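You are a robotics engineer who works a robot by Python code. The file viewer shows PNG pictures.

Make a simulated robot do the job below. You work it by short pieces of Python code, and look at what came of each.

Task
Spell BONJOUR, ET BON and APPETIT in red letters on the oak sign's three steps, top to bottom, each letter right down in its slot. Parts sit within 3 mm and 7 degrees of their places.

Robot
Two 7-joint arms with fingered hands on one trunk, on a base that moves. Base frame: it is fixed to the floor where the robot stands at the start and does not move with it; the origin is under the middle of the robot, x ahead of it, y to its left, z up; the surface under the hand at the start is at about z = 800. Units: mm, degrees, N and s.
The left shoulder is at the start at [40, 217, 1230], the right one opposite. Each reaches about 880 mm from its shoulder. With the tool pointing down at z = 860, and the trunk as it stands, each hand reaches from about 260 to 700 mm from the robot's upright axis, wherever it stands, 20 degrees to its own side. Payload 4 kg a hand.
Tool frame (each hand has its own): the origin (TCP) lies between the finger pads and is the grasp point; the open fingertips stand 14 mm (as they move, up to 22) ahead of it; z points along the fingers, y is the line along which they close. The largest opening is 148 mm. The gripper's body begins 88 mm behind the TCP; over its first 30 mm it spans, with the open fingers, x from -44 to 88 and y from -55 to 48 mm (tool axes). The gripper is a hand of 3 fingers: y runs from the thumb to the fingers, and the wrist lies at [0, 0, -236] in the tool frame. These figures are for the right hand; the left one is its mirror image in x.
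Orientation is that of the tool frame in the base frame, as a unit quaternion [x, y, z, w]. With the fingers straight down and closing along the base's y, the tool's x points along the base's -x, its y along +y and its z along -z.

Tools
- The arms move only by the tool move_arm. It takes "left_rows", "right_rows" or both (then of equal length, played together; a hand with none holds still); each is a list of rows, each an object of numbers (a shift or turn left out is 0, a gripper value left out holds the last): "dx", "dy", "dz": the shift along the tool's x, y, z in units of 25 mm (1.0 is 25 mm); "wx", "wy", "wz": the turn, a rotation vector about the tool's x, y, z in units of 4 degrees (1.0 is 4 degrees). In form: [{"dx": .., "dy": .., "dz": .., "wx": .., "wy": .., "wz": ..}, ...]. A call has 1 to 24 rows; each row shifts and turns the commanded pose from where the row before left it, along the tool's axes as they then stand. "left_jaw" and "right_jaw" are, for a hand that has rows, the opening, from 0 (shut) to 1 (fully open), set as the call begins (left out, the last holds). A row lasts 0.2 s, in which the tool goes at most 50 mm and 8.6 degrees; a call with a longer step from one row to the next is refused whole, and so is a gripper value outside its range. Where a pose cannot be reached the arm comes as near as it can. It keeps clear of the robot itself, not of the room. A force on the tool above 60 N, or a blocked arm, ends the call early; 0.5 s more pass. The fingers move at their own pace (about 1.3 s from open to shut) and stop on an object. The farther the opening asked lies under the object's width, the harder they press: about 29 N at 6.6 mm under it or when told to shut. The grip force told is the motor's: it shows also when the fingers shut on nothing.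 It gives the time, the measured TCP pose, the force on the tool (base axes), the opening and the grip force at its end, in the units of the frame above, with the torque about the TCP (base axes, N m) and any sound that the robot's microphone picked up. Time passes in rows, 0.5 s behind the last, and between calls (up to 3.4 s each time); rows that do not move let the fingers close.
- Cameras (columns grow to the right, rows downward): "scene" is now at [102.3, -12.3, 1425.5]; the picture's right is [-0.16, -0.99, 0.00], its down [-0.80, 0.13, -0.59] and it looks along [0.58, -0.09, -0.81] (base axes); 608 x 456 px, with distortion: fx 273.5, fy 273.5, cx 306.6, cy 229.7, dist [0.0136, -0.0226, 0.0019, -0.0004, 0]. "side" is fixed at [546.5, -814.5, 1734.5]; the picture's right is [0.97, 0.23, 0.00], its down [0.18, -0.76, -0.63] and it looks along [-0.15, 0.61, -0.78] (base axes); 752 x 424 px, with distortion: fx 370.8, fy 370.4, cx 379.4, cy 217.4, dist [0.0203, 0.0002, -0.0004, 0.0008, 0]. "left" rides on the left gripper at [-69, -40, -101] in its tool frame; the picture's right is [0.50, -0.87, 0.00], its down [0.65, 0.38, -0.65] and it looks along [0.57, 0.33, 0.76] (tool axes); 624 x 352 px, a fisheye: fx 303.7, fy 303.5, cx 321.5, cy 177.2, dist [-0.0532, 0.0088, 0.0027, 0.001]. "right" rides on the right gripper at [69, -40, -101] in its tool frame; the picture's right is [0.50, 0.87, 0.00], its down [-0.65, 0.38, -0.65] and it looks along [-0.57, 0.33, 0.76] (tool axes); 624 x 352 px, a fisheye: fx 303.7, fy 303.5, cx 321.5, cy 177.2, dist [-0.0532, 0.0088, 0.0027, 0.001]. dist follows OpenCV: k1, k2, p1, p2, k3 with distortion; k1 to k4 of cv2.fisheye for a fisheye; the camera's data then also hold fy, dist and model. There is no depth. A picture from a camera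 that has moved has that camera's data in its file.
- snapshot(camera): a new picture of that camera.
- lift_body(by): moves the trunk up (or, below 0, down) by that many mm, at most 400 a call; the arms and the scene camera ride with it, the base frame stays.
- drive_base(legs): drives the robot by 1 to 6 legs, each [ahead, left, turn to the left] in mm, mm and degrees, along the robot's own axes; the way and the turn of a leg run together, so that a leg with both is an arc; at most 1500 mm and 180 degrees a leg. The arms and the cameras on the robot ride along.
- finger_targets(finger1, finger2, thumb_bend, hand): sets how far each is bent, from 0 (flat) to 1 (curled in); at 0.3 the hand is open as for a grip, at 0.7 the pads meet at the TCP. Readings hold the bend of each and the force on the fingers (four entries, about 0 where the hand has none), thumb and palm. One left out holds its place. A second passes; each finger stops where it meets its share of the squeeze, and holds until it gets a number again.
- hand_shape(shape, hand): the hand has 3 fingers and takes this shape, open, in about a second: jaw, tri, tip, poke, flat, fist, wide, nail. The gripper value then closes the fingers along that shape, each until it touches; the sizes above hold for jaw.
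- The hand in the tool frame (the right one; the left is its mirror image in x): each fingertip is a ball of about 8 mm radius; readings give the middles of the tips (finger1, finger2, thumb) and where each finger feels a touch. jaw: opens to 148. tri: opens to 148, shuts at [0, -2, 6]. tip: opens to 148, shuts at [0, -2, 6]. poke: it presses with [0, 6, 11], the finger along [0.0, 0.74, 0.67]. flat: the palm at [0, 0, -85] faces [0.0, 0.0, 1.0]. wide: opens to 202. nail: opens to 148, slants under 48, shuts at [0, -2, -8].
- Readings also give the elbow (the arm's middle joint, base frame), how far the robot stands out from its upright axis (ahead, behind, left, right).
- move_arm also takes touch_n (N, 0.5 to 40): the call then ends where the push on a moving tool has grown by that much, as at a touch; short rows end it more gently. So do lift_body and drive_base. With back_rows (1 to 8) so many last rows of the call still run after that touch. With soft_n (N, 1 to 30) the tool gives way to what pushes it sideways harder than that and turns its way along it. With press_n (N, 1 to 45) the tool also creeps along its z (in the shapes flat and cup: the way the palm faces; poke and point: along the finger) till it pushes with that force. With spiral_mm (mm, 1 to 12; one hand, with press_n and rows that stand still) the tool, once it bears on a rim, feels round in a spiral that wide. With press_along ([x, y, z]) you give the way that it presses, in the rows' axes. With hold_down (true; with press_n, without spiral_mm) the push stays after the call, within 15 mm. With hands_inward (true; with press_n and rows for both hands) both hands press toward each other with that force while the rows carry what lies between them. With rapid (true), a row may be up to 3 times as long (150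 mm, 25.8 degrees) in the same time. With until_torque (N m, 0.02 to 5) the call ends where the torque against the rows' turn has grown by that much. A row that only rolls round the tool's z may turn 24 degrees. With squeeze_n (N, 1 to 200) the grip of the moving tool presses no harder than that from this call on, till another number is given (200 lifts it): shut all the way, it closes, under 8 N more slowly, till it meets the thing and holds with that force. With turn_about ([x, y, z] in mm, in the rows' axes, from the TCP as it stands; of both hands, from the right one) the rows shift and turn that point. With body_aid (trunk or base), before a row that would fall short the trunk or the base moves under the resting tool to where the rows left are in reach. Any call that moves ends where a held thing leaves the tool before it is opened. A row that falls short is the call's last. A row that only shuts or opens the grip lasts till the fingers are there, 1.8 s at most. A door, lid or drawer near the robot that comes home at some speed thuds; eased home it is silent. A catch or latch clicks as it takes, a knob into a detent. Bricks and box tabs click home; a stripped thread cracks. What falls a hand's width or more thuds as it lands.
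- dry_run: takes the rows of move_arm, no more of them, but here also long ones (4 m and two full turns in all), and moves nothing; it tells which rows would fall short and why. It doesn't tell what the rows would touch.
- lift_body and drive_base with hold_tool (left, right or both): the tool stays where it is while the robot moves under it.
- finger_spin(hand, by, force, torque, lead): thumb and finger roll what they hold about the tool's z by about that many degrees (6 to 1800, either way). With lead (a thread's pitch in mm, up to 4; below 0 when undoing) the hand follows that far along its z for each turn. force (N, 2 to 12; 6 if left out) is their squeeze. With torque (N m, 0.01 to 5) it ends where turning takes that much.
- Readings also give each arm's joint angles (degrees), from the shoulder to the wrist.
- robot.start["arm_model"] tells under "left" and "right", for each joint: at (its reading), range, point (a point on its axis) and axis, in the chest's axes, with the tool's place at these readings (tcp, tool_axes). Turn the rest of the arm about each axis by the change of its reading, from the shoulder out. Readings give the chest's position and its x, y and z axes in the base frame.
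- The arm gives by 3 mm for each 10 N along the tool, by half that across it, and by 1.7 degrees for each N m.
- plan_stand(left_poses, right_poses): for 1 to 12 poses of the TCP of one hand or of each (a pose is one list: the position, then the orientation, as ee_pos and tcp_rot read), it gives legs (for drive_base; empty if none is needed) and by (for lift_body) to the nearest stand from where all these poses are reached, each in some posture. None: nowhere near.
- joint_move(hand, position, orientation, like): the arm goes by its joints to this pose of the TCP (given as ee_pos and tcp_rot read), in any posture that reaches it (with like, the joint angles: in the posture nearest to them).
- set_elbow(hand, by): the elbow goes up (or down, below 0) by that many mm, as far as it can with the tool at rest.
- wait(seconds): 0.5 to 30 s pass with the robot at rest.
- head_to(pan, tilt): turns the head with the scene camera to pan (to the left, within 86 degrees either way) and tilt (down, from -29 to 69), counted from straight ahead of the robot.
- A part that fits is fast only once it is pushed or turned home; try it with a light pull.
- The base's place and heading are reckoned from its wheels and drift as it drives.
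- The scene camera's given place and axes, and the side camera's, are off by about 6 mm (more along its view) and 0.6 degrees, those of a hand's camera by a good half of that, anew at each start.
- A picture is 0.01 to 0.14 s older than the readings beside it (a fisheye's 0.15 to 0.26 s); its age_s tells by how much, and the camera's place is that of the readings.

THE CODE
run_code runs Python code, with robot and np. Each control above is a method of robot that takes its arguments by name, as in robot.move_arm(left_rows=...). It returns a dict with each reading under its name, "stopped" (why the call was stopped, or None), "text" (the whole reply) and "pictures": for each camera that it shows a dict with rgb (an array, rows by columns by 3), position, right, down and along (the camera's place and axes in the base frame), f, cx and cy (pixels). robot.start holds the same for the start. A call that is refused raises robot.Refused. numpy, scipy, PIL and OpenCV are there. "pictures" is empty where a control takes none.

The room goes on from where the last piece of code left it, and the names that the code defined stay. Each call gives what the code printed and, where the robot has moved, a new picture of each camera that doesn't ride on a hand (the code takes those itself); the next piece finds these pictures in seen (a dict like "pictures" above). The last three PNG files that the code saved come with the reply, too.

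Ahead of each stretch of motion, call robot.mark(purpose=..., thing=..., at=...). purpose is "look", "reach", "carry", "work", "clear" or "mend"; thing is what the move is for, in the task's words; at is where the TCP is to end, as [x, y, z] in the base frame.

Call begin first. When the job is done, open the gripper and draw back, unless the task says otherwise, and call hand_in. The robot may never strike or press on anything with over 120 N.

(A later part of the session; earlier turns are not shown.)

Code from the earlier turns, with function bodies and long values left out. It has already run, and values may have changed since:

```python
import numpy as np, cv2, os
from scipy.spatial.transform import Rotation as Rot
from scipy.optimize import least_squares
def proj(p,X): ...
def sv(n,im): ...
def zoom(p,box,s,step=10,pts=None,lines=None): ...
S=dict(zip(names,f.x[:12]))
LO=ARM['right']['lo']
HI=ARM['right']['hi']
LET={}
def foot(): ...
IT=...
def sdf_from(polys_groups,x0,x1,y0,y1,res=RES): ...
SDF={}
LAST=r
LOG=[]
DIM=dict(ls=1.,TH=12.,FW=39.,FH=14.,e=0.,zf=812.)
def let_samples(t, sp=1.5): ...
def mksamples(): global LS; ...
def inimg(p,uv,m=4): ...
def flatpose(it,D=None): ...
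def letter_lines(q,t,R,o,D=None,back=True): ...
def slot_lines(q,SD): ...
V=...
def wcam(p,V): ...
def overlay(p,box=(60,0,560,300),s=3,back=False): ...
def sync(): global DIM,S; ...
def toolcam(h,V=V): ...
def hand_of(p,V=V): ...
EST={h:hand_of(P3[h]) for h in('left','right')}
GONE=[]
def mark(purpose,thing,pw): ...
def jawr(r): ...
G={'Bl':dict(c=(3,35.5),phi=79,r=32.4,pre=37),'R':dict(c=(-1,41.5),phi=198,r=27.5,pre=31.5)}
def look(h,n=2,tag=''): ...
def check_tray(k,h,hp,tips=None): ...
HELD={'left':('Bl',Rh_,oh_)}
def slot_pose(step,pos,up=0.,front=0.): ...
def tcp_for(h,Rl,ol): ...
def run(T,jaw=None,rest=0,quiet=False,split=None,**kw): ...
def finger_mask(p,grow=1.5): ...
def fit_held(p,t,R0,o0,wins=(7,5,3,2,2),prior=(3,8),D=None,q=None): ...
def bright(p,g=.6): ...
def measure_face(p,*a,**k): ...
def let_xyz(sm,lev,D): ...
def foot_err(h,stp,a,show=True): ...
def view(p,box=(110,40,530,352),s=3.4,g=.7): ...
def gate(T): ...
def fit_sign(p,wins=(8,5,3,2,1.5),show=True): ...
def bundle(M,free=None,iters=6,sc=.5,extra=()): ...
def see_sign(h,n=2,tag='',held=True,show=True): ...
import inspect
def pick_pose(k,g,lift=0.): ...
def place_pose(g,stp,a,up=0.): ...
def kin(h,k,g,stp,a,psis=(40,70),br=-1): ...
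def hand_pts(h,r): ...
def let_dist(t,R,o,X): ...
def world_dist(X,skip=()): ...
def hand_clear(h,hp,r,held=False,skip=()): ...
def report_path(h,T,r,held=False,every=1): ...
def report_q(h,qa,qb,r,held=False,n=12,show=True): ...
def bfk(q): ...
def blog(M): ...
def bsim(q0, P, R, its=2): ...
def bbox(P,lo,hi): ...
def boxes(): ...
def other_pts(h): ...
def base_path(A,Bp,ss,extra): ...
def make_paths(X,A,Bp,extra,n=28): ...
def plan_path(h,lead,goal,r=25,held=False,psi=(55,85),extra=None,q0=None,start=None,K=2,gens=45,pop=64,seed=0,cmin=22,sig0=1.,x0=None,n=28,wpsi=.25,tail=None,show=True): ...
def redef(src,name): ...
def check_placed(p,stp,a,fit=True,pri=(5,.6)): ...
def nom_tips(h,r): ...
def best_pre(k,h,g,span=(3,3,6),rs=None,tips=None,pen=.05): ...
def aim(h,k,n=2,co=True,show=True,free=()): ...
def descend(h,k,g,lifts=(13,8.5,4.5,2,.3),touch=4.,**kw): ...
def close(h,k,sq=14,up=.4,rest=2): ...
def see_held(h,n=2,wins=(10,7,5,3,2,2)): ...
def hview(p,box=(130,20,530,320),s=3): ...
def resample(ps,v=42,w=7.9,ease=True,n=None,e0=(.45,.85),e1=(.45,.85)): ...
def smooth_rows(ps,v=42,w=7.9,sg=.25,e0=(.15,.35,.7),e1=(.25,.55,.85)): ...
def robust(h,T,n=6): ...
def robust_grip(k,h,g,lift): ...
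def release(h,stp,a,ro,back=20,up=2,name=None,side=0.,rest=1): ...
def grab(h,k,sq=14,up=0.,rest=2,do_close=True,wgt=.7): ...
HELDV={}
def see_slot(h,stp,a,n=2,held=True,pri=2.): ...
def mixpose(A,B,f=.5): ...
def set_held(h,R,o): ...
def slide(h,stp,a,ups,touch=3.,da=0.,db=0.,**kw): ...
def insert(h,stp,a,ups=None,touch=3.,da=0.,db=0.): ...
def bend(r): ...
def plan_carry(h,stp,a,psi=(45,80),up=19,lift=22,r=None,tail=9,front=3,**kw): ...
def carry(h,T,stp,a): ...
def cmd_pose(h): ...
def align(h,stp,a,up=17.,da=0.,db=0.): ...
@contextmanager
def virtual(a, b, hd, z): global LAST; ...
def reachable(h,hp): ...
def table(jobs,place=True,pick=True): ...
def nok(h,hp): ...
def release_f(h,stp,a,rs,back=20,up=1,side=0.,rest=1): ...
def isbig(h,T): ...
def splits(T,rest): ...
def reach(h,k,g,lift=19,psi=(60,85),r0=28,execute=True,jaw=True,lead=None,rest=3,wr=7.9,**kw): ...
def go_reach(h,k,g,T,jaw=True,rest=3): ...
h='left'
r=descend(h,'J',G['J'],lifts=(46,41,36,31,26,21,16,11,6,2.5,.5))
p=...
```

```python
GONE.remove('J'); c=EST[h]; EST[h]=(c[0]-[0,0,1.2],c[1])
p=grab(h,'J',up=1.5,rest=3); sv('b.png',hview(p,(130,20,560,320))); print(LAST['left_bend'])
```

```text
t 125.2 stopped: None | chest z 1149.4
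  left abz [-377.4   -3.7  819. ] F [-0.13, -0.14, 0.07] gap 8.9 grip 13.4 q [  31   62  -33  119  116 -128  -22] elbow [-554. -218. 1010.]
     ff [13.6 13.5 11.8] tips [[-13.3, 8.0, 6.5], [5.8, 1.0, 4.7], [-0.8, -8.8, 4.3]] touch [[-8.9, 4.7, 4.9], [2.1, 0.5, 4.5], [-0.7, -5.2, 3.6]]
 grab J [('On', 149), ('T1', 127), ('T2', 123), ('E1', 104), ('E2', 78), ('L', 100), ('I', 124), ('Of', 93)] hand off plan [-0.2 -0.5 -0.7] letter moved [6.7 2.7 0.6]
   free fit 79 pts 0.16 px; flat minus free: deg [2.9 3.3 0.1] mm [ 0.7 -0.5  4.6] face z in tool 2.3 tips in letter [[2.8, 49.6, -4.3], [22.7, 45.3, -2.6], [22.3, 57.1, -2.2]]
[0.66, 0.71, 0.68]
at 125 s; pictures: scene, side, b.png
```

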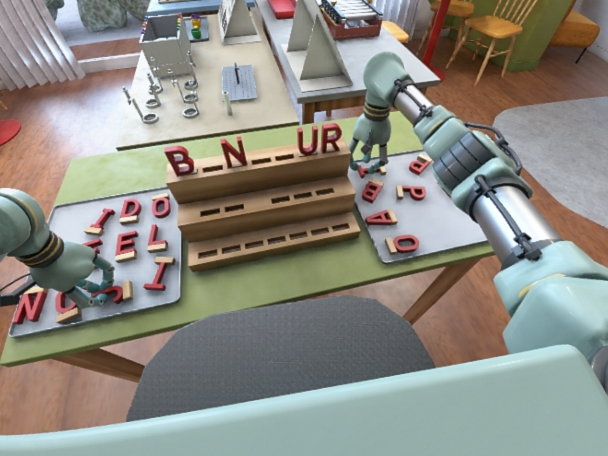

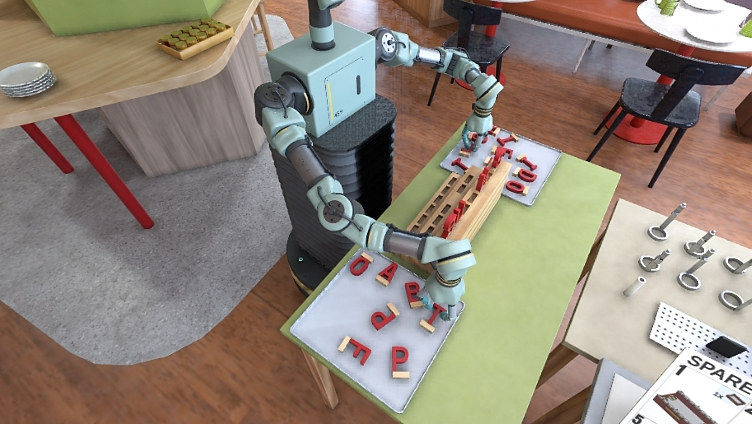

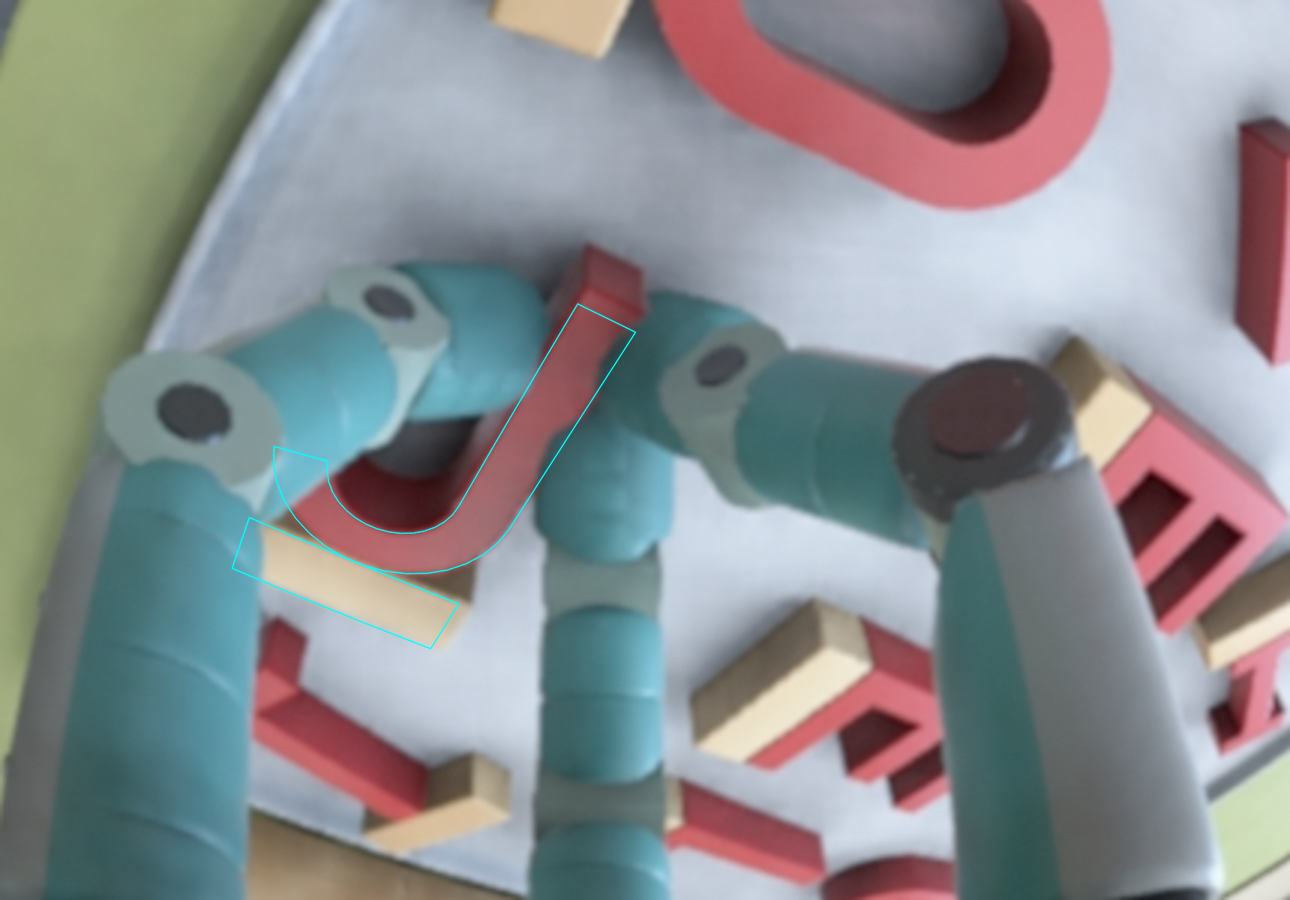

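```python
pj=[x for x in LOG if x.get('tag')=='grab J']; pa=[x for x in LOG if x.get('tag')=='aim J'][-1]
print(np.round(LET['J'][0],1).tolist())
def rectify(p,q,R,o,s=7,box=(-32,32,-22,68)):
    xs=box[0]+(np.arange(int((box[1]-box[0])*s))+.5)/s; ys=box[3]-(np.arange(int((box[3]-box[2])*s))+.5)/s; Y,X=np.meshgrid(ys,xs,indexing='ij')
    uv=proj(q,np.stack([X,Y,0*X],-1)@R.T+o).astype(np.float32); return cv2.remap(bright(p,.75)['rgb'] if isinstance(bright(p,.75),dict) else bright(p,.75),uv[...,0],uv[...,1],cv2.INTER_CUBIC)
def rect_over(p,q,t,R,o,s=7,box=(-32,32,-22,68)):
    im=rectify(p,q,R,o,s,box); ft=np.array([[-1,0],[1,0],[1,-1],[-1,-1]])*[DIM['FW']/2,DIM['FH']]
    for L in [np.array(a)*DIM['ls'] for a in LET[t]]+[ft]: cv2.polylines(im,[np.round((np.c_[L[:,0]-box[0],box[3]-L[:,1]]*s-.5)*16).astype(np.int32)],True,(0,255,255),1,cv2.LINE_AA,4)
    return im
R1,o1=pj[0]['held'][1:3]; R2,o2,m,r_=fit_held(pj[1],'J',R1,o1,wins=(4,3,2,2),prior=(.3,3)); print(np.degrees(Rot.from_matrix(R1.T@R2).as_rotvec()),R1.T@(o2-o1),len(r_))
olds=[x for x in LOG if x['cam']=='left' and x['t']<43 and 'pic%d'%x['id'] in V]
itJ=('J',-331.8,-19.2,96.1); Rl,ol=flatpose(itJ)
best=sorted([x for x in olds if inimg({k_:x[k_] for k_ in('rgb','model','cx','cy')},proj(wcam(x,V),ol[None]),10)[0]],key=lambda x:np.linalg.norm(wcam(x,V)['position']-ol))[:1]
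sv('a.png',np.hstack([rect_over(pj[0],toolcam(h),'J',R1,o1,6),rect_over(pj[1],toolcam(h),'J',R2,o2,6),rect_over(pa,wcam(pa,V),'J',Rl,ol,6)]+[rect_over(x,wcam(x,V),'J',Rl,ol,6) for x in best]))
```

```text
[[-19.7, 16.5], [-18.7, 13.0], [-17.1, 9.6], [-14.9, 6.6], [-12.2, 4.1], [-9.0, 2.2], [-5.6, 0.8], [-2.0, 0.1], [1.7, 0.1], [5.4, 0.7], [8.8, 2.1], [12.0, 4.0], [14.7, 6.5], [17.0, 9.4], [18.6, 12.8], [19.7, 16.3], [20.0, 20.0], [20.0, 60.0], [11.0, 60.0], [11.0, 20.0], [10.8, 18.0], [10.3, 16.0], [9.3, 14.2], [8.1, 12.6], [6.6, 11.2], [4.9, 10.1], [3.0, 9.4], [1.0, 9.0], [-1.1, 9.1], [-3.1, 9.4], [-5.0, 10.2], [-6.7, 11.3], [-8.2, 12.7], [-9.4, 14.3], [-10.3, 16.1], [-10.8, 18.1]]
[-0.45 -3.82  1.21] [ 0.42 -2.36  0.08] 77
at 125 s; pictures: a.png
```

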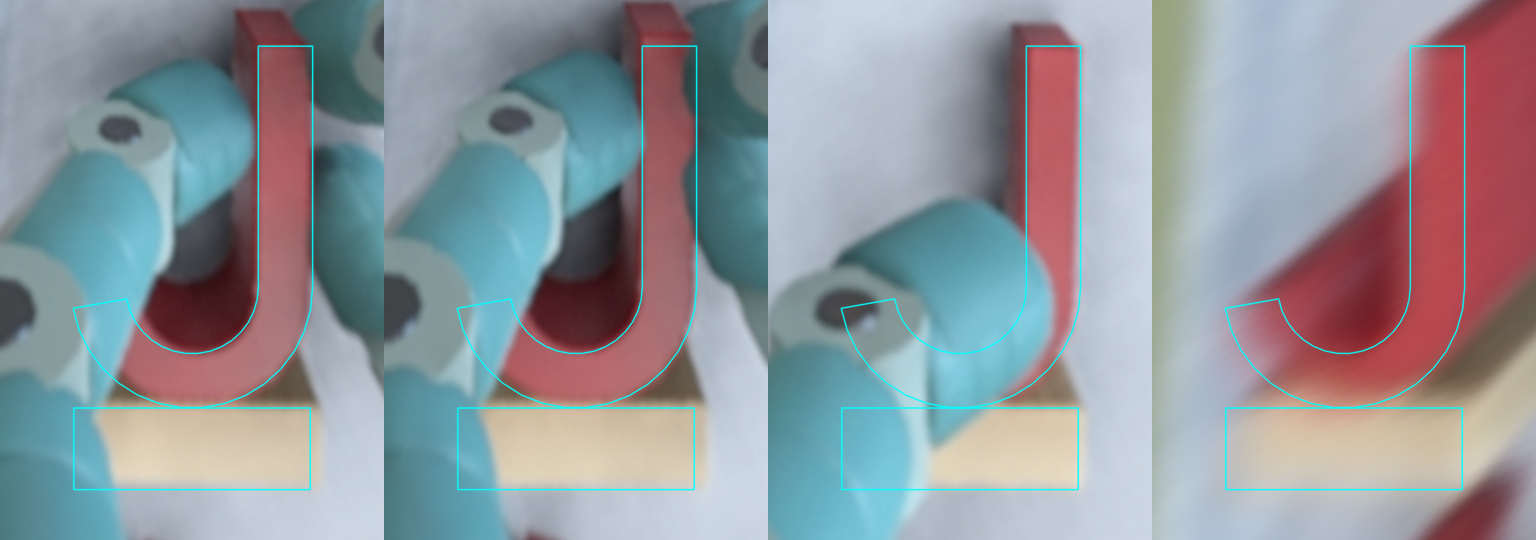

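```python
def backproj(q,R,o,uv,X0):
    X=X0.copy()
    for _ in range(3):
        f=lambda X:proj(q,np.c_[X,np.zeros(len(X))]@R.T+o); u=f(X); J=np.stack([f(X+[.1,0])-u,f(X+[0,.1])-u],-1)/.1; X=X+np.linalg.solve(J,(uv-u)[...,None])[...,0]
    return X
from collections import defaultdict
acc=defaultdict(list)
for x in LOG:
    if x['cam'] not in('left','right') or 'pic%d'%x['id'] not in V or x.get('tag','').startswith(('slot','held')): continue
    q=wcam(x,V); x['occ']=x.get('occ',None) if x.get('occ',None) is not None else finger_mask(x)
    for k in IT:
        if k in x.get('gone',()) or (k in GONE and x.get('tag')!='aim '+k and x['t']>0 and k!='J'): continue
        it=itJ if k=='J' else IT[k]; Rl,ol=flatpose(it); d=q['position']-ol
        if np.linalg.norm(d)>260 or d[2]/np.linalg.norm(d)<.55 or (k=='J' and x['t']>121): continue
        try:
            R2,o2=Rl,ol
            m=measure_face(x,q,it[0],R2,o2,4)
            if m is None or len(m['uv'])<60: continue
        except Exception as e: continue
        sm=m['sm']; X0=let_xyz(sm,m['lev'],DIM)[:,:2]; X=backproj(q,R2,o2,m['uv'],X0); e=((X-X0)*sm[:,2:4]).sum(1); red=sm[:,4]==0
        if red.sum()<30: continue
        A=np.c_[sm[red,2],sm[red,3],X0[red,0]*sm[red,3]-X0[red,1]*sm[red,2],np.ones(red.sum())]; s=least_squares(lambda z:A@z-e[red],np.zeros(4),loss='cauchy',f_scale=.3).x
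        e2=e-(np.c_[sm[:,2],sm[:,3],X0[:,0]*sm[:,3]-X0[:,1]*sm[:,2]]@s[:3]); f=lambda mk:round(float(np.median(e2[mk])),1) if mk.sum()>=4 else None
        acc[k].append((x['cam'][0],int(np.linalg.norm(d)),'L',f(~red&(sm[:,2]==-1)),'R',f(~red&(sm[:,2]==1)),'top',f(~red&(sm[:,3]==1)),'bot',f(~red&(sm[:,3]==-1)),'red',round(s[3],1),round(float(np.median(np.abs(A@s-e[red]))),2)))
for k,v in acc.items():
    for a in sorted(v,key=lambda a:a[1])[:3]: print(k,*a)
```

```text
Nl l 241 L -0.2 R 0.1 top -0.9 bot -1.1 red -0.1 0.14
T2 l 152 L None R -0.3 top -0.6 bot -1.0 red 0.2 0.05
T2 l 164 L 0.3 R -0.2 top -0.6 bot -1.1 red 0.2 0.07
T2 l 195 L 0.4 R -0.4 top -0.7 bot -1.1 red 0.3 0.09
I l 198 L 0.8 R 0.1 top -0.4 bot -0.2 red 0.1 0.09
I l 225 L 0.8 R -0.5 top -0.3 bot -0.3 red 0.2 0.12
P2 r 202 L -0.5 R 0.2 top 1.0 bot -1.6 red -0.2 0.11
P2 r 233 L -0.4 R 0.2 top 0.7 bot -1.1 red -0.2 0.14
P2 r 233 L -0.2 R -0.0 top 1.6 bot -2.0 red -0.2 0.2
F r 161 L 0.3 R None top -1.4 bot 0.6 red -0.4 0.16
F r 169 L 0.3 R None top -1.0 bot 0.3 red -0.4 0.17
F r 172 L None R None top None bot None red -0.2 0.11
R r 150 L -0.2 R -0.3 top -0.0 bot -0.6 red -0.3 0.2
R r 159 L None R -0.1 top 0.2 bot -0.7 red -0.3 0.13
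A r 183 L None R None top -1.3 bot None red -0.3 0.13
A r 193 L 0.1 R None top -1.1 bot None red -0.3 0.1
Or r 136 L None R -0.5 top 0.2 bot -0.6 red 0.0 0.07
Or r 138 L -0.4 R -0.1 top 0.2 bot -0.5 red 0.0 0.07
Or r 151 L -0.4 R -0.1 top 0.1 bot -0.6 red 0.0 0.07
U r 159 L -0.2 R None top -0.1 bot -0.6 red -0.3 0.07
U r 168 L -0.5 R None top -0.1 bot -0.5 red -0.3 0.08
On l 101 L None R -0.2 top 0.2 bot None red 0.1 0.05
On l 101 L None R -0.2 top 0.2 bot None red 0.1 0.05
On l 149 L None R -0.3 top None bot None red 0.1 0.05
J l 184 L None R None top 0.3 bot -0.9 red -0.2 0.05
T1 l 249 L -0.5 R 0.9 top 0.0 bot -0.6 red -0.0 0.18
E2 l 218 L 0.6 R -0.5 top -1.0 bot 0.2 red -0.2 0.16
E1 l 160 L 0.4 R None top -1.0 bot None red -0.2 0.12
E1 l 160 L 0.4 R None top -1.1 bot 0.1 red -0.2 0.15
at 125 s; pictures: none, as the robot has not moved
```

```python
Rl,ol=flatpose(itJ); c=[]
for x in LOG:
    if x['cam']=='left' and 'pic%d'%x['id'] in V and x['t']<121:
        q=wcam(x,V); uv=proj(q,np.array([[-20,-13,0],[20,-13,0],[20,60,0],[-20,20,0]])@Rl.T+ol); d=q['position']-ol
        if inimg({k_:x[k_] for k_ in('rgb','model','cx','cy')},uv,3).all() and (ol-q['position'])@q['along']>0: c.append((np.linalg.norm(d)**2/d[2],x))
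c.sort(key=lambda a:a[0]); print([(round(a),x['id'],x['t']) for a,x in c])
sv('a.png',np.hstack([rect_over(x,wcam(x,V),'J',Rl,ol,6) for a,x in c[:4]]))
sv('b.png',np.hstack([rectify(x,q,R,o,11,(-25,28,-18,28)) for x,q,R,o in((pj[0],toolcam(h),R1,o1),(pa,wcam(pa,V),Rl,ol))]))
```

```text
[(230, 52, 119.6), (538, 5, 2.6), (622, 10, 9.5), (625, 7, 7.9), (847, 12, 11.8), (1063, 15, 14.2), (1158, 16, 16.3)]
at 125 s; pictures: a.png, b.png
```

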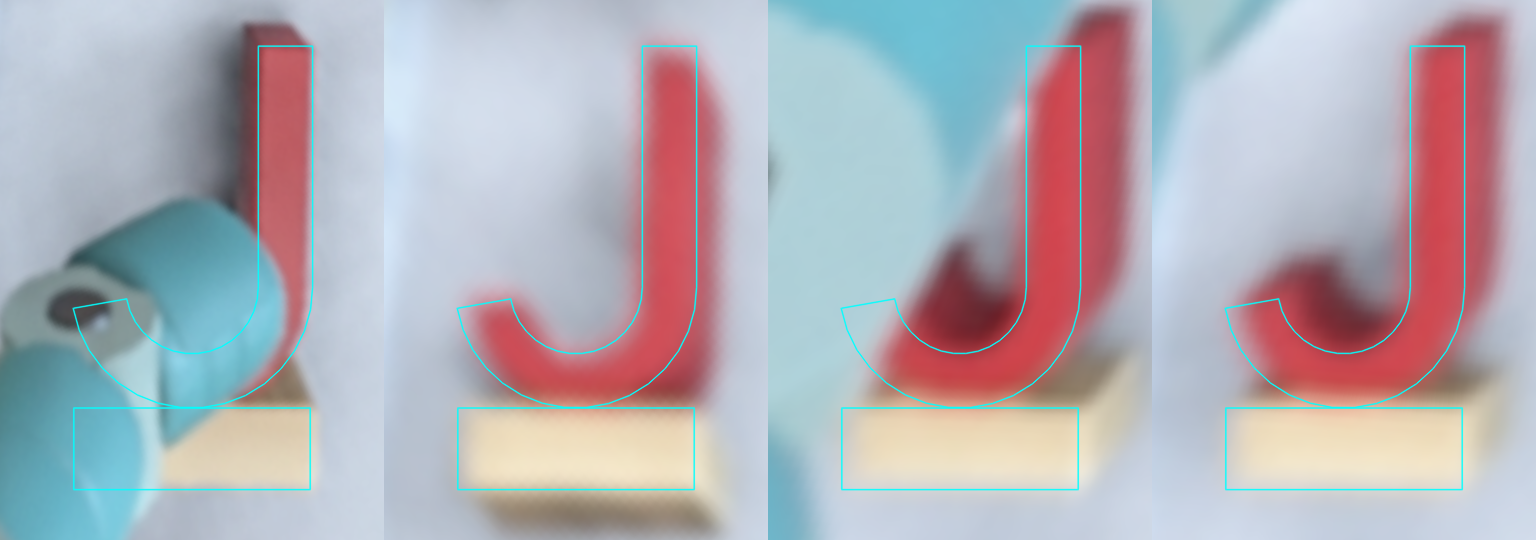

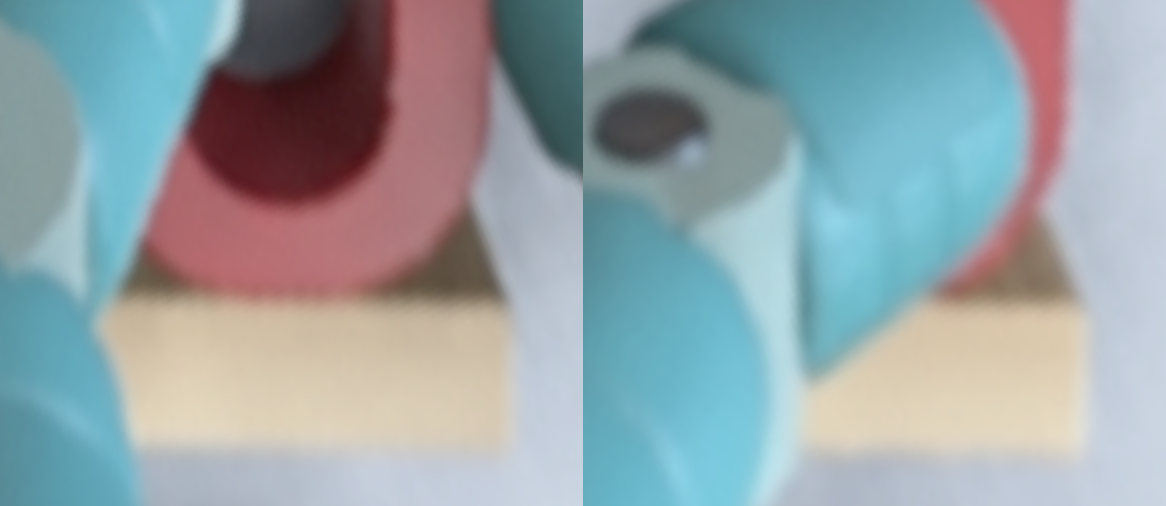

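```python
def mkJ(Ro,dy,top):
    a=np.radians(np.linspace(188,360,17)); c=np.array([0,Ro+dy]); o=c+Ro*np.c_[np.cos(a),np.sin(a)]; i=c+(Ro-8.8)*np.c_[np.cos(a),np.sin(a)]
    return [np.vstack([o,[[Ro,top],[Ro-8.8,top]],i[::-1]]).tolist()]
best=[]
for Ro in(18,18.5,19):
  for dy in(-.6,-.2):
    for top in(59,59.6):
        LET['J']=mkJ(Ro,dy,top); LS['J']=let_samples('J'); out=[]
        for x,(R,o) in((pj[0],(R1,o1)),(pa,(pa_R:=hand_of(pa)[1].T@Rl,hand_of(pa)[1].T@(ol-hand_of(pa)[0])))):
            Rr,or_,m,r_=fit_held(x,'J',R,o+R@[20-Ro,.4,0],wins=(3,2,2),prior=(.2,1)); out+=[len(r_),float(np.sqrt((np.clip(r_,-1,1)**2).mean()))]
        best.append((out[1]+out[3],Ro,dy,top,np.round(out,2)))
best.sort(key=lambda a:a[0]); [print(b) for b in best[:5]]
_,Ro,dy,top,_=best[0]; LET['J']=mkJ(Ro,dy,top); LS['J']=let_samples('J'); SDF['J']=sdf_from([LET['J'],[foot()]],-100,100,-70,130)
Ra,oa,m,r_=fit_held(pj[0],'J',R1,o1+R1@[20-Ro,.4,0],wins=(3,2,2),prior=(.2,1))
Rb,ob,m,r_=fit_held(pj[1],'J',Ra,oa,wins=(5,3,2,2),prior=(.3,2)); print(np.degrees(Rot.from_matrix(Ra.T@Rb).as_rotvec()),Ra.T@(ob-oa),len(r_),np.median(np.abs(r_)),((np.array(LAST[h+'_fingertips'])-ob)@Rb).round(1))
sv('a.png',np.hstack([rect_over(pj[0],toolcam(h),'J',Ra,oa,8),rect_over(pj[1],toolcam(h),'J',Rb,ob,8)]))
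```

```text
(0.6847666820155264, 18, -0.2, 59, array([107.  ,   0.43,  71.  ,   0.25]))
(0.704686127650964, 18, -0.2, 59.6, array([107.  ,   0.43,  74.  ,   0.27]))
(0.7082920242924536, 19, -0.6, 59.6, array([106.  ,   0.47,  71.  ,   0.23]))
(0.7099466808604715, 19, -0.2, 59.6, array([106.  ,   0.47,  69.  ,   0.24]))
(0.7255232263864367, 18.5, -0.2, 59.6, array([104.  ,   0.47,  72.  ,   0.26]))
[-1.89 -2.56  1.14] [ 0.36 -1.17  1.19] 88 0.2962077812532719 [[ 2.7 43.6 -2.6]
 [22.6 39.3 -1.4]
 [22.2 51.1 -0.3]]
at 125 s; pictures: a.png
```

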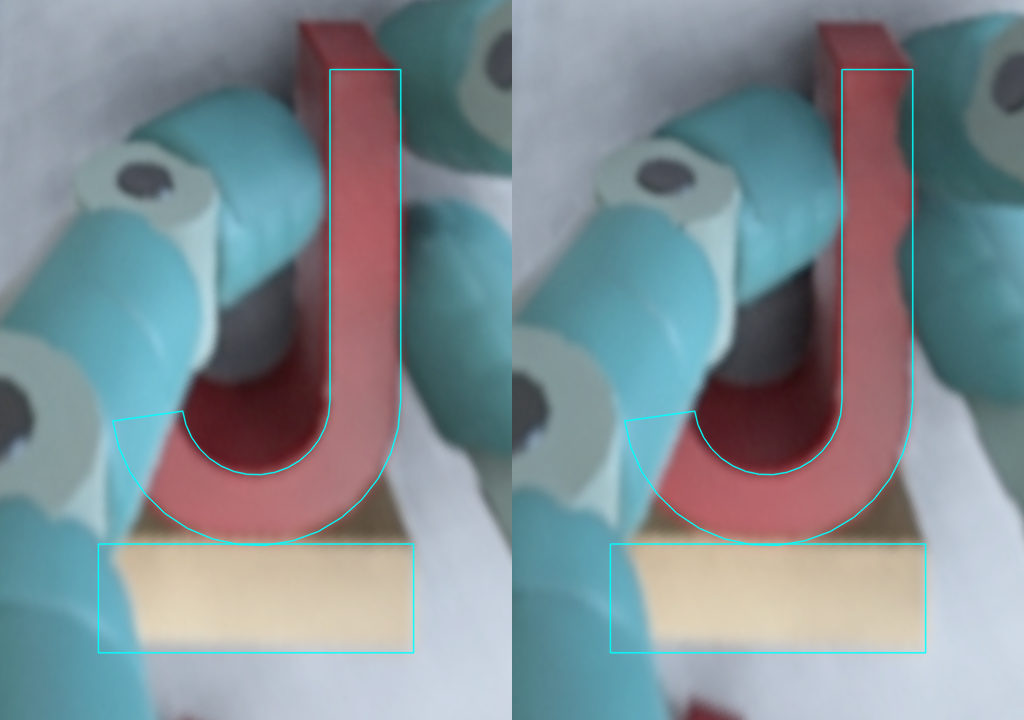

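```python
V['dim'][3]=13.2; sync(); set_held(h,Rb,ob)
redef(inspect.getsource(plan_carry).replace("s0=EST[h];","EST[h]=s0=cmd_pose(h);"),'plan_carry')
T=plan_carry(h,2,0,psi=(55,80),up=18.5,wr=10.); robust(h,T,2)
```

```text
cost 25.8 {'rows': 14.7, 'len': 8.7, 'joints': 2.0, 'bend': 0.4} psi 76 extra 0 q [  67    8  -93  117   34 -152  -66] x [ 51  23  90  25  11   5 -21 -14  17   2   1   1   9  -1   7   0   1  -3]
0 [-376   -5  826] z [-0.  0. -1.] [  32   63  -33  119  117 -129  -21] psi 71 arm (166, 57) hand (5.0, 'table') err 0
3 [-352   41  880] z [-0.07  0.24 -0.97] [  41   59  -35  126  113 -135  -19] psi 66 arm (160, 107) hand (41.6, 'T1') err 0
6 [-304  115  961] z [-0.15  0.6  -0.78] [  51   49  -39  131   99 -146  -22] psi 59 arm (138, 64) hand (56.7, 'sign') err 1
9 [-237  172 1039] z [-0.21  0.87 -0.45] [  56   35  -45  131   70 -149  -40] psi 54 arm (104, 20) hand (23.2, 'sign') err 1
12 [-125  193 1070] z [-0.16  0.97 -0.19] [  66   25  -68  124   47 -142  -53] psi 66 arm (86, 17) hand (16.1, '@Bl') err 1
15 [  -8  176 1063] z [-0.02  1.   -0.06] [  73   13  -86  117   39 -139  -62] psi 77 arm (68, 9) hand (14.6, '@Nr') err 1
18 [  18  130 1027] z [-0.02  1.    0.05] [  67    8  -94  116   34 -150  -65] psi 78 arm (43, 36) hand (9.5, 'sign') err 1
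19 [  18  130 1022] z [-0.02  1.    0.05] [  67    8  -95  116   33 -150  -65] psi 78 arm (43, 36) hand (4.9, 'sign') err 1
min clearance (4.9, 'sign') rows 20 min margin [ 97.  31.  52.  12.  45.  13. 107.] max step 13.0
    [  68    9  -94  115   33 -149  -66] psi 78 max step 13.0 max q7 66.0
    [  66    8  -95  116   31 -148  -67] psi 77 max step 13.0 max q7 68.0
at 125 s; pictures: scene, side
```

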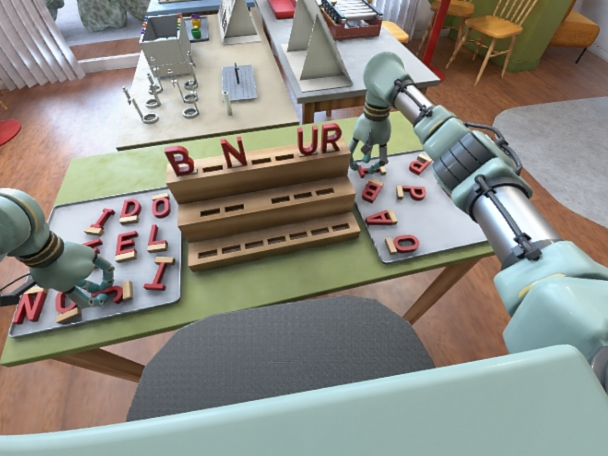

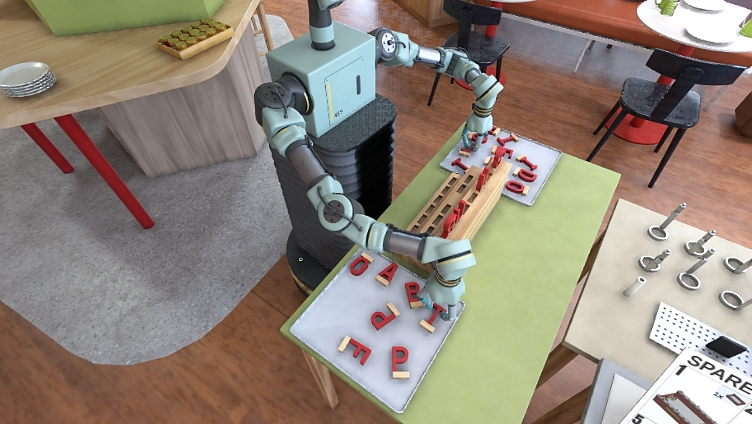

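```python
redef(inspect.getsource(plan_path).replace("bend=.02*","behind=.15*(pos(P[...,1]-max(A[0][1],goal[0][1])-3)*(np.abs(P[...,0])<260)).max(1),bend=.02*"),'plan_path')
T=plan_carry(h,2,0,psi=(55,80),up=18.5,wr=10.,tail=9,front=10,gens=90); robust(h,T,2)
```

```text
cost 23.7 {'rows': 14.8, 'len': 6.8, 'joints': 2.1, 'bend': 0.1} psi 74 extra 0 q [  65    8  -91  118   32 -152  -68] x [ 22 -41  92   5  -2 -15  -6   9   4   1  -1   0  10 -15  -2   3   1   1]
0 [-376   -5  827] z [-0.  0. -1.] [  32   63  -33  119  117 -129  -21] psi 71 arm (166, 57) hand (5.1, 'table') err 0
3 [-328   17  868] z [ 0.01  0.21 -0.98] [  37   59  -33  129  113 -132  -21] psi 66 arm (159, 97) hand (29.2, 'T1') err 0
6 [-235   52  927] z [ 0.1   0.49 -0.86] [  46   47  -36  139  106 -139  -27] psi 57 arm (132, 75) hand (25.9, 'sign') err 1
9 [-129   78  978] z [ 0.22  0.67 -0.7 ] [  50   30  -40  140   95 -147  -43] psi 48 arm (88, 59) hand (21.8, 'sign') err 1
12 [ -40   87 1016] z [ 0.21  0.88 -0.43] [  51   15  -56  140   63 -150  -63] psi 48 arm (44, 53) hand (23.3, '@Nr') err 1
15 [   8   95 1038] z [ 0.08  0.99 -0.1 ] [  60   10  -81  129   38 -152  -66] psi 65 arm (17, 71) hand (18.4, 'sign') err 1
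18 [  18  127 1025] z [-0.02  1.    0.05] [  66    8  -93  117   32 -150  -67] psi 76 arm (40, 40) hand (8.0, 'sign') err 1
19 [  18  130 1022] z [-0.02  1.    0.05] [  67    8  -94  116   32 -149  -66] psi 77 arm (42, 36) hand (4.9, 'sign') err 1
min clearance (4.9, 'sign') rows 20 min margin [ 98.  31.  53.   3.  45.  12. 105.] max step 13.0
    [  66    9  -92  115   30 -147  -69] psi 76 max step 13.0 max q7 69.0
    [  65    8  -94  116   29 -147  -69] psi 76 max step 13.0 max q7 70.0
at 125 s; pictures: scene, side
```

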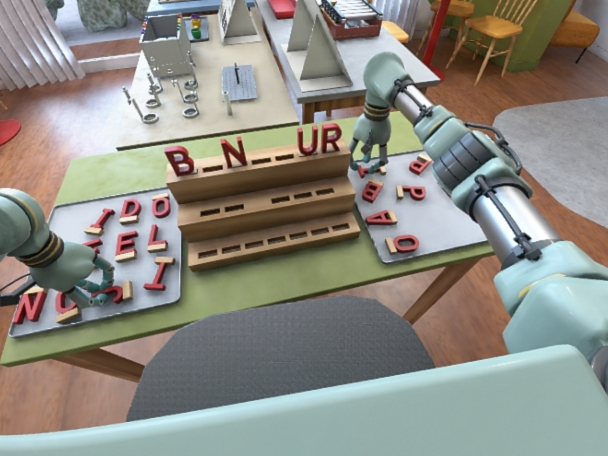

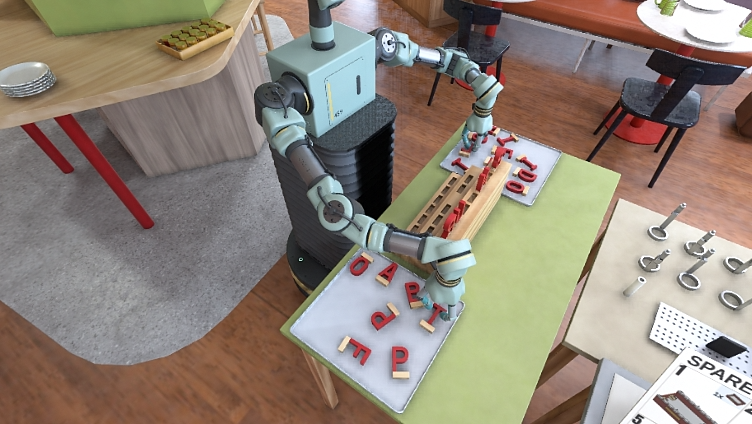

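```python
def carry(h,T,stp,a):
    gate({h:T}); mark('carry','letter '+IT[HELD[h][0]][0],tcp_for(h,*slot_pose(stp,a,0))[0])
    r=run({h:T},rest=3,split=splits(T,3),**(dict(rapid=True) if isbig(h,T) else {}))
    p=see_slot(h,stp,a,n=3); sv('b.png',view(p,s=3)); sv('a.png',rect_over(p,toolcam(h),IT[HELD[h][0]][0],*HELDV[h],7)); return p
p=carry(h,T,2,0)
```

```text
t 130.8 stopped: None | chest z 1148.1
  left abz [  18.2  129.6 1022.3] F [0.06, -0.07, 0.0] gap 8.7 grip 14.4 q [  64    8  -91  117   28 -147  -71] elbow [-245.  -33.  992.]
     ff [13.2  0.1  0. ] tips [[-12.9, 5.8, 6.5], [5.8, 1.0, 4.7], [-0.8, -8.8, 4.3]] touch [[-8.9, 5.0, 5.1], None, None]
 held 69/77 pts 0.40 px, moved [ 1.7 -6.2  1.1] deg [-0.4  1.7 -0.7] mm
 sign 107 pts 0.09 px pic [1.  2.3 1.  0.1 0.  0. ] sd [0.4 0.4 0.3] off plan [ 1.9 -2.2 -2.3]
    foot bottom vs slot mouth (a,b,z) [ 2.5 -1.1  5. ] tilt about a,b,z [ 1.7 -1.1 -6.2]
at 131 s; pictures: scene, side, b.png, a.png
```

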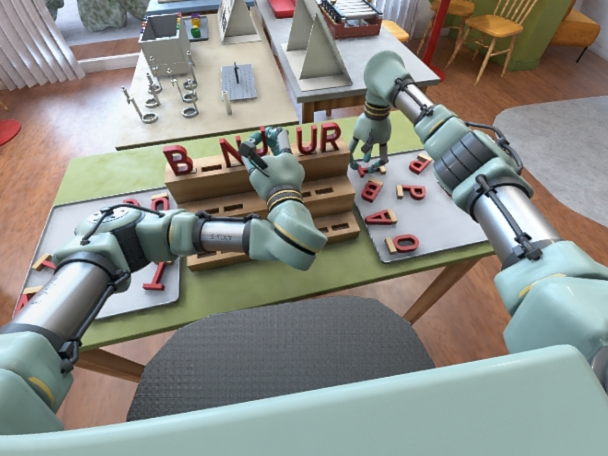

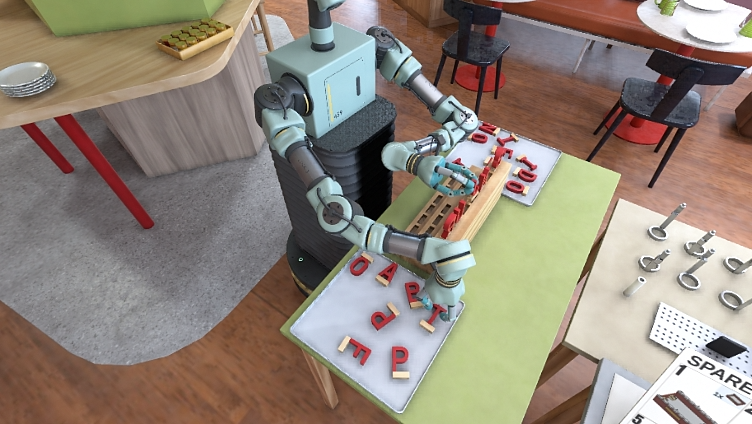

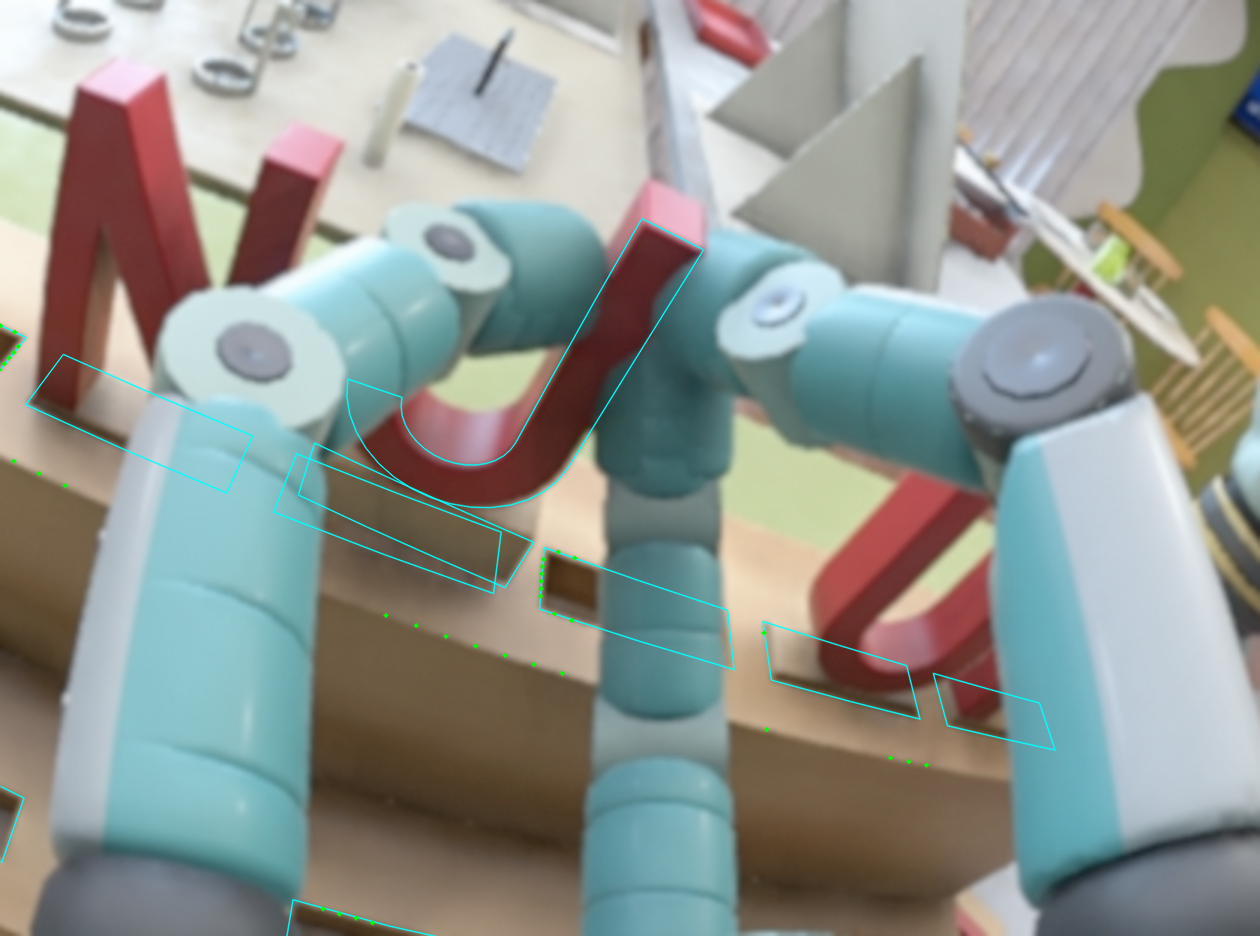

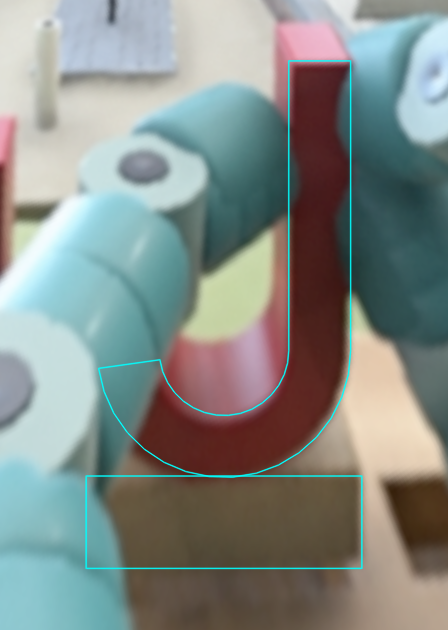

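```python
def enh(p,box,s=7):
    a=p['rgb'].astype(float); x0,y0,x1,y1=box; c=a[y0:y1,x0:x1]; lo,hi=np.percentile(c.mean(-1),[3,65]); b=np.clip((a-lo*.8)/(hi-lo*.8),0,1)**.8*255
    return b.astype(np.uint8)
def footview(p,h,s=7,pad=16,poses=None):
    t=IT[HELD[h][0]][0]; R,o=HELDV[h]; uv=proj(toolcam(h),np.array([[-20,-13,0],[20,-13,0],[20,8,-14],[-20,8,-14]])@R.T+o); lo=(uv.min(0)-pad).astype(int); hi=(uv.max(0)+pad).astype(int); box=(*lo,*hi); E=dict(p,rgb=enh(p,box))
    Ls=sum([letter_lines(toolcam(h),t,R_,o_,back=False) for R_,o_ in (poses or [(R,o)])],[])+[L for L in slot_lines(wcam(p,V),S) if np.abs(L-300).max()<900]
    return np.hstack([zoom(E,box,s,0),zoom(E,box,s,0,lines=Ls)])
p1=look(h,8); p1['occ']=finger_mask(p1); V['pic%d'%p1['id']]=V['pic%d'%p['id']].copy()
for st_ in((Rb,ob),HELDV[h]):
  for pr in((3,8),(.3,3),(.1,3)):
    R2,o2,m,r_=fit_held(p1,'J',*st_,wins=(5,3,2,2),prior=pr); print(pr,len(r_),(m['sm'][:,4]==1).sum(),np.sqrt((np.clip(r_,-1,1)**2).mean()).round(2),np.degrees(Rot.from_matrix(Ra.T@R2).as_rotvec()).round(1),(Ra.T@(o2-oa)).round(1))
sv('a.png',footview(p1,h))
```

```text
(3, 8) 66 20 0.47 [ 2.3 -7.7  3.1] [-0.7  2.3  2.2]
(0.3, 3) 68 20 0.5 [-0.  -8.6  2.7] [0.  0.5 0.3]
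(0.1, 3) 68 20 0.5 [-0.1 -8.6  2.7] [0.1 0.4 0.3]
(3, 8) 66 19 0.46 [ 2.2 -7.4  3.3] [-0.6  2.1  2.1]
(0.3, 3) 68 20 0.5 [ 0.1 -8.9  2.7] [-0.   0.6  0.4]
(0.1, 3) 68 20 0.5 [-0.  -8.9  2.7] [0.  0.5 0.3]
at 131 s; pictures: a.png
```

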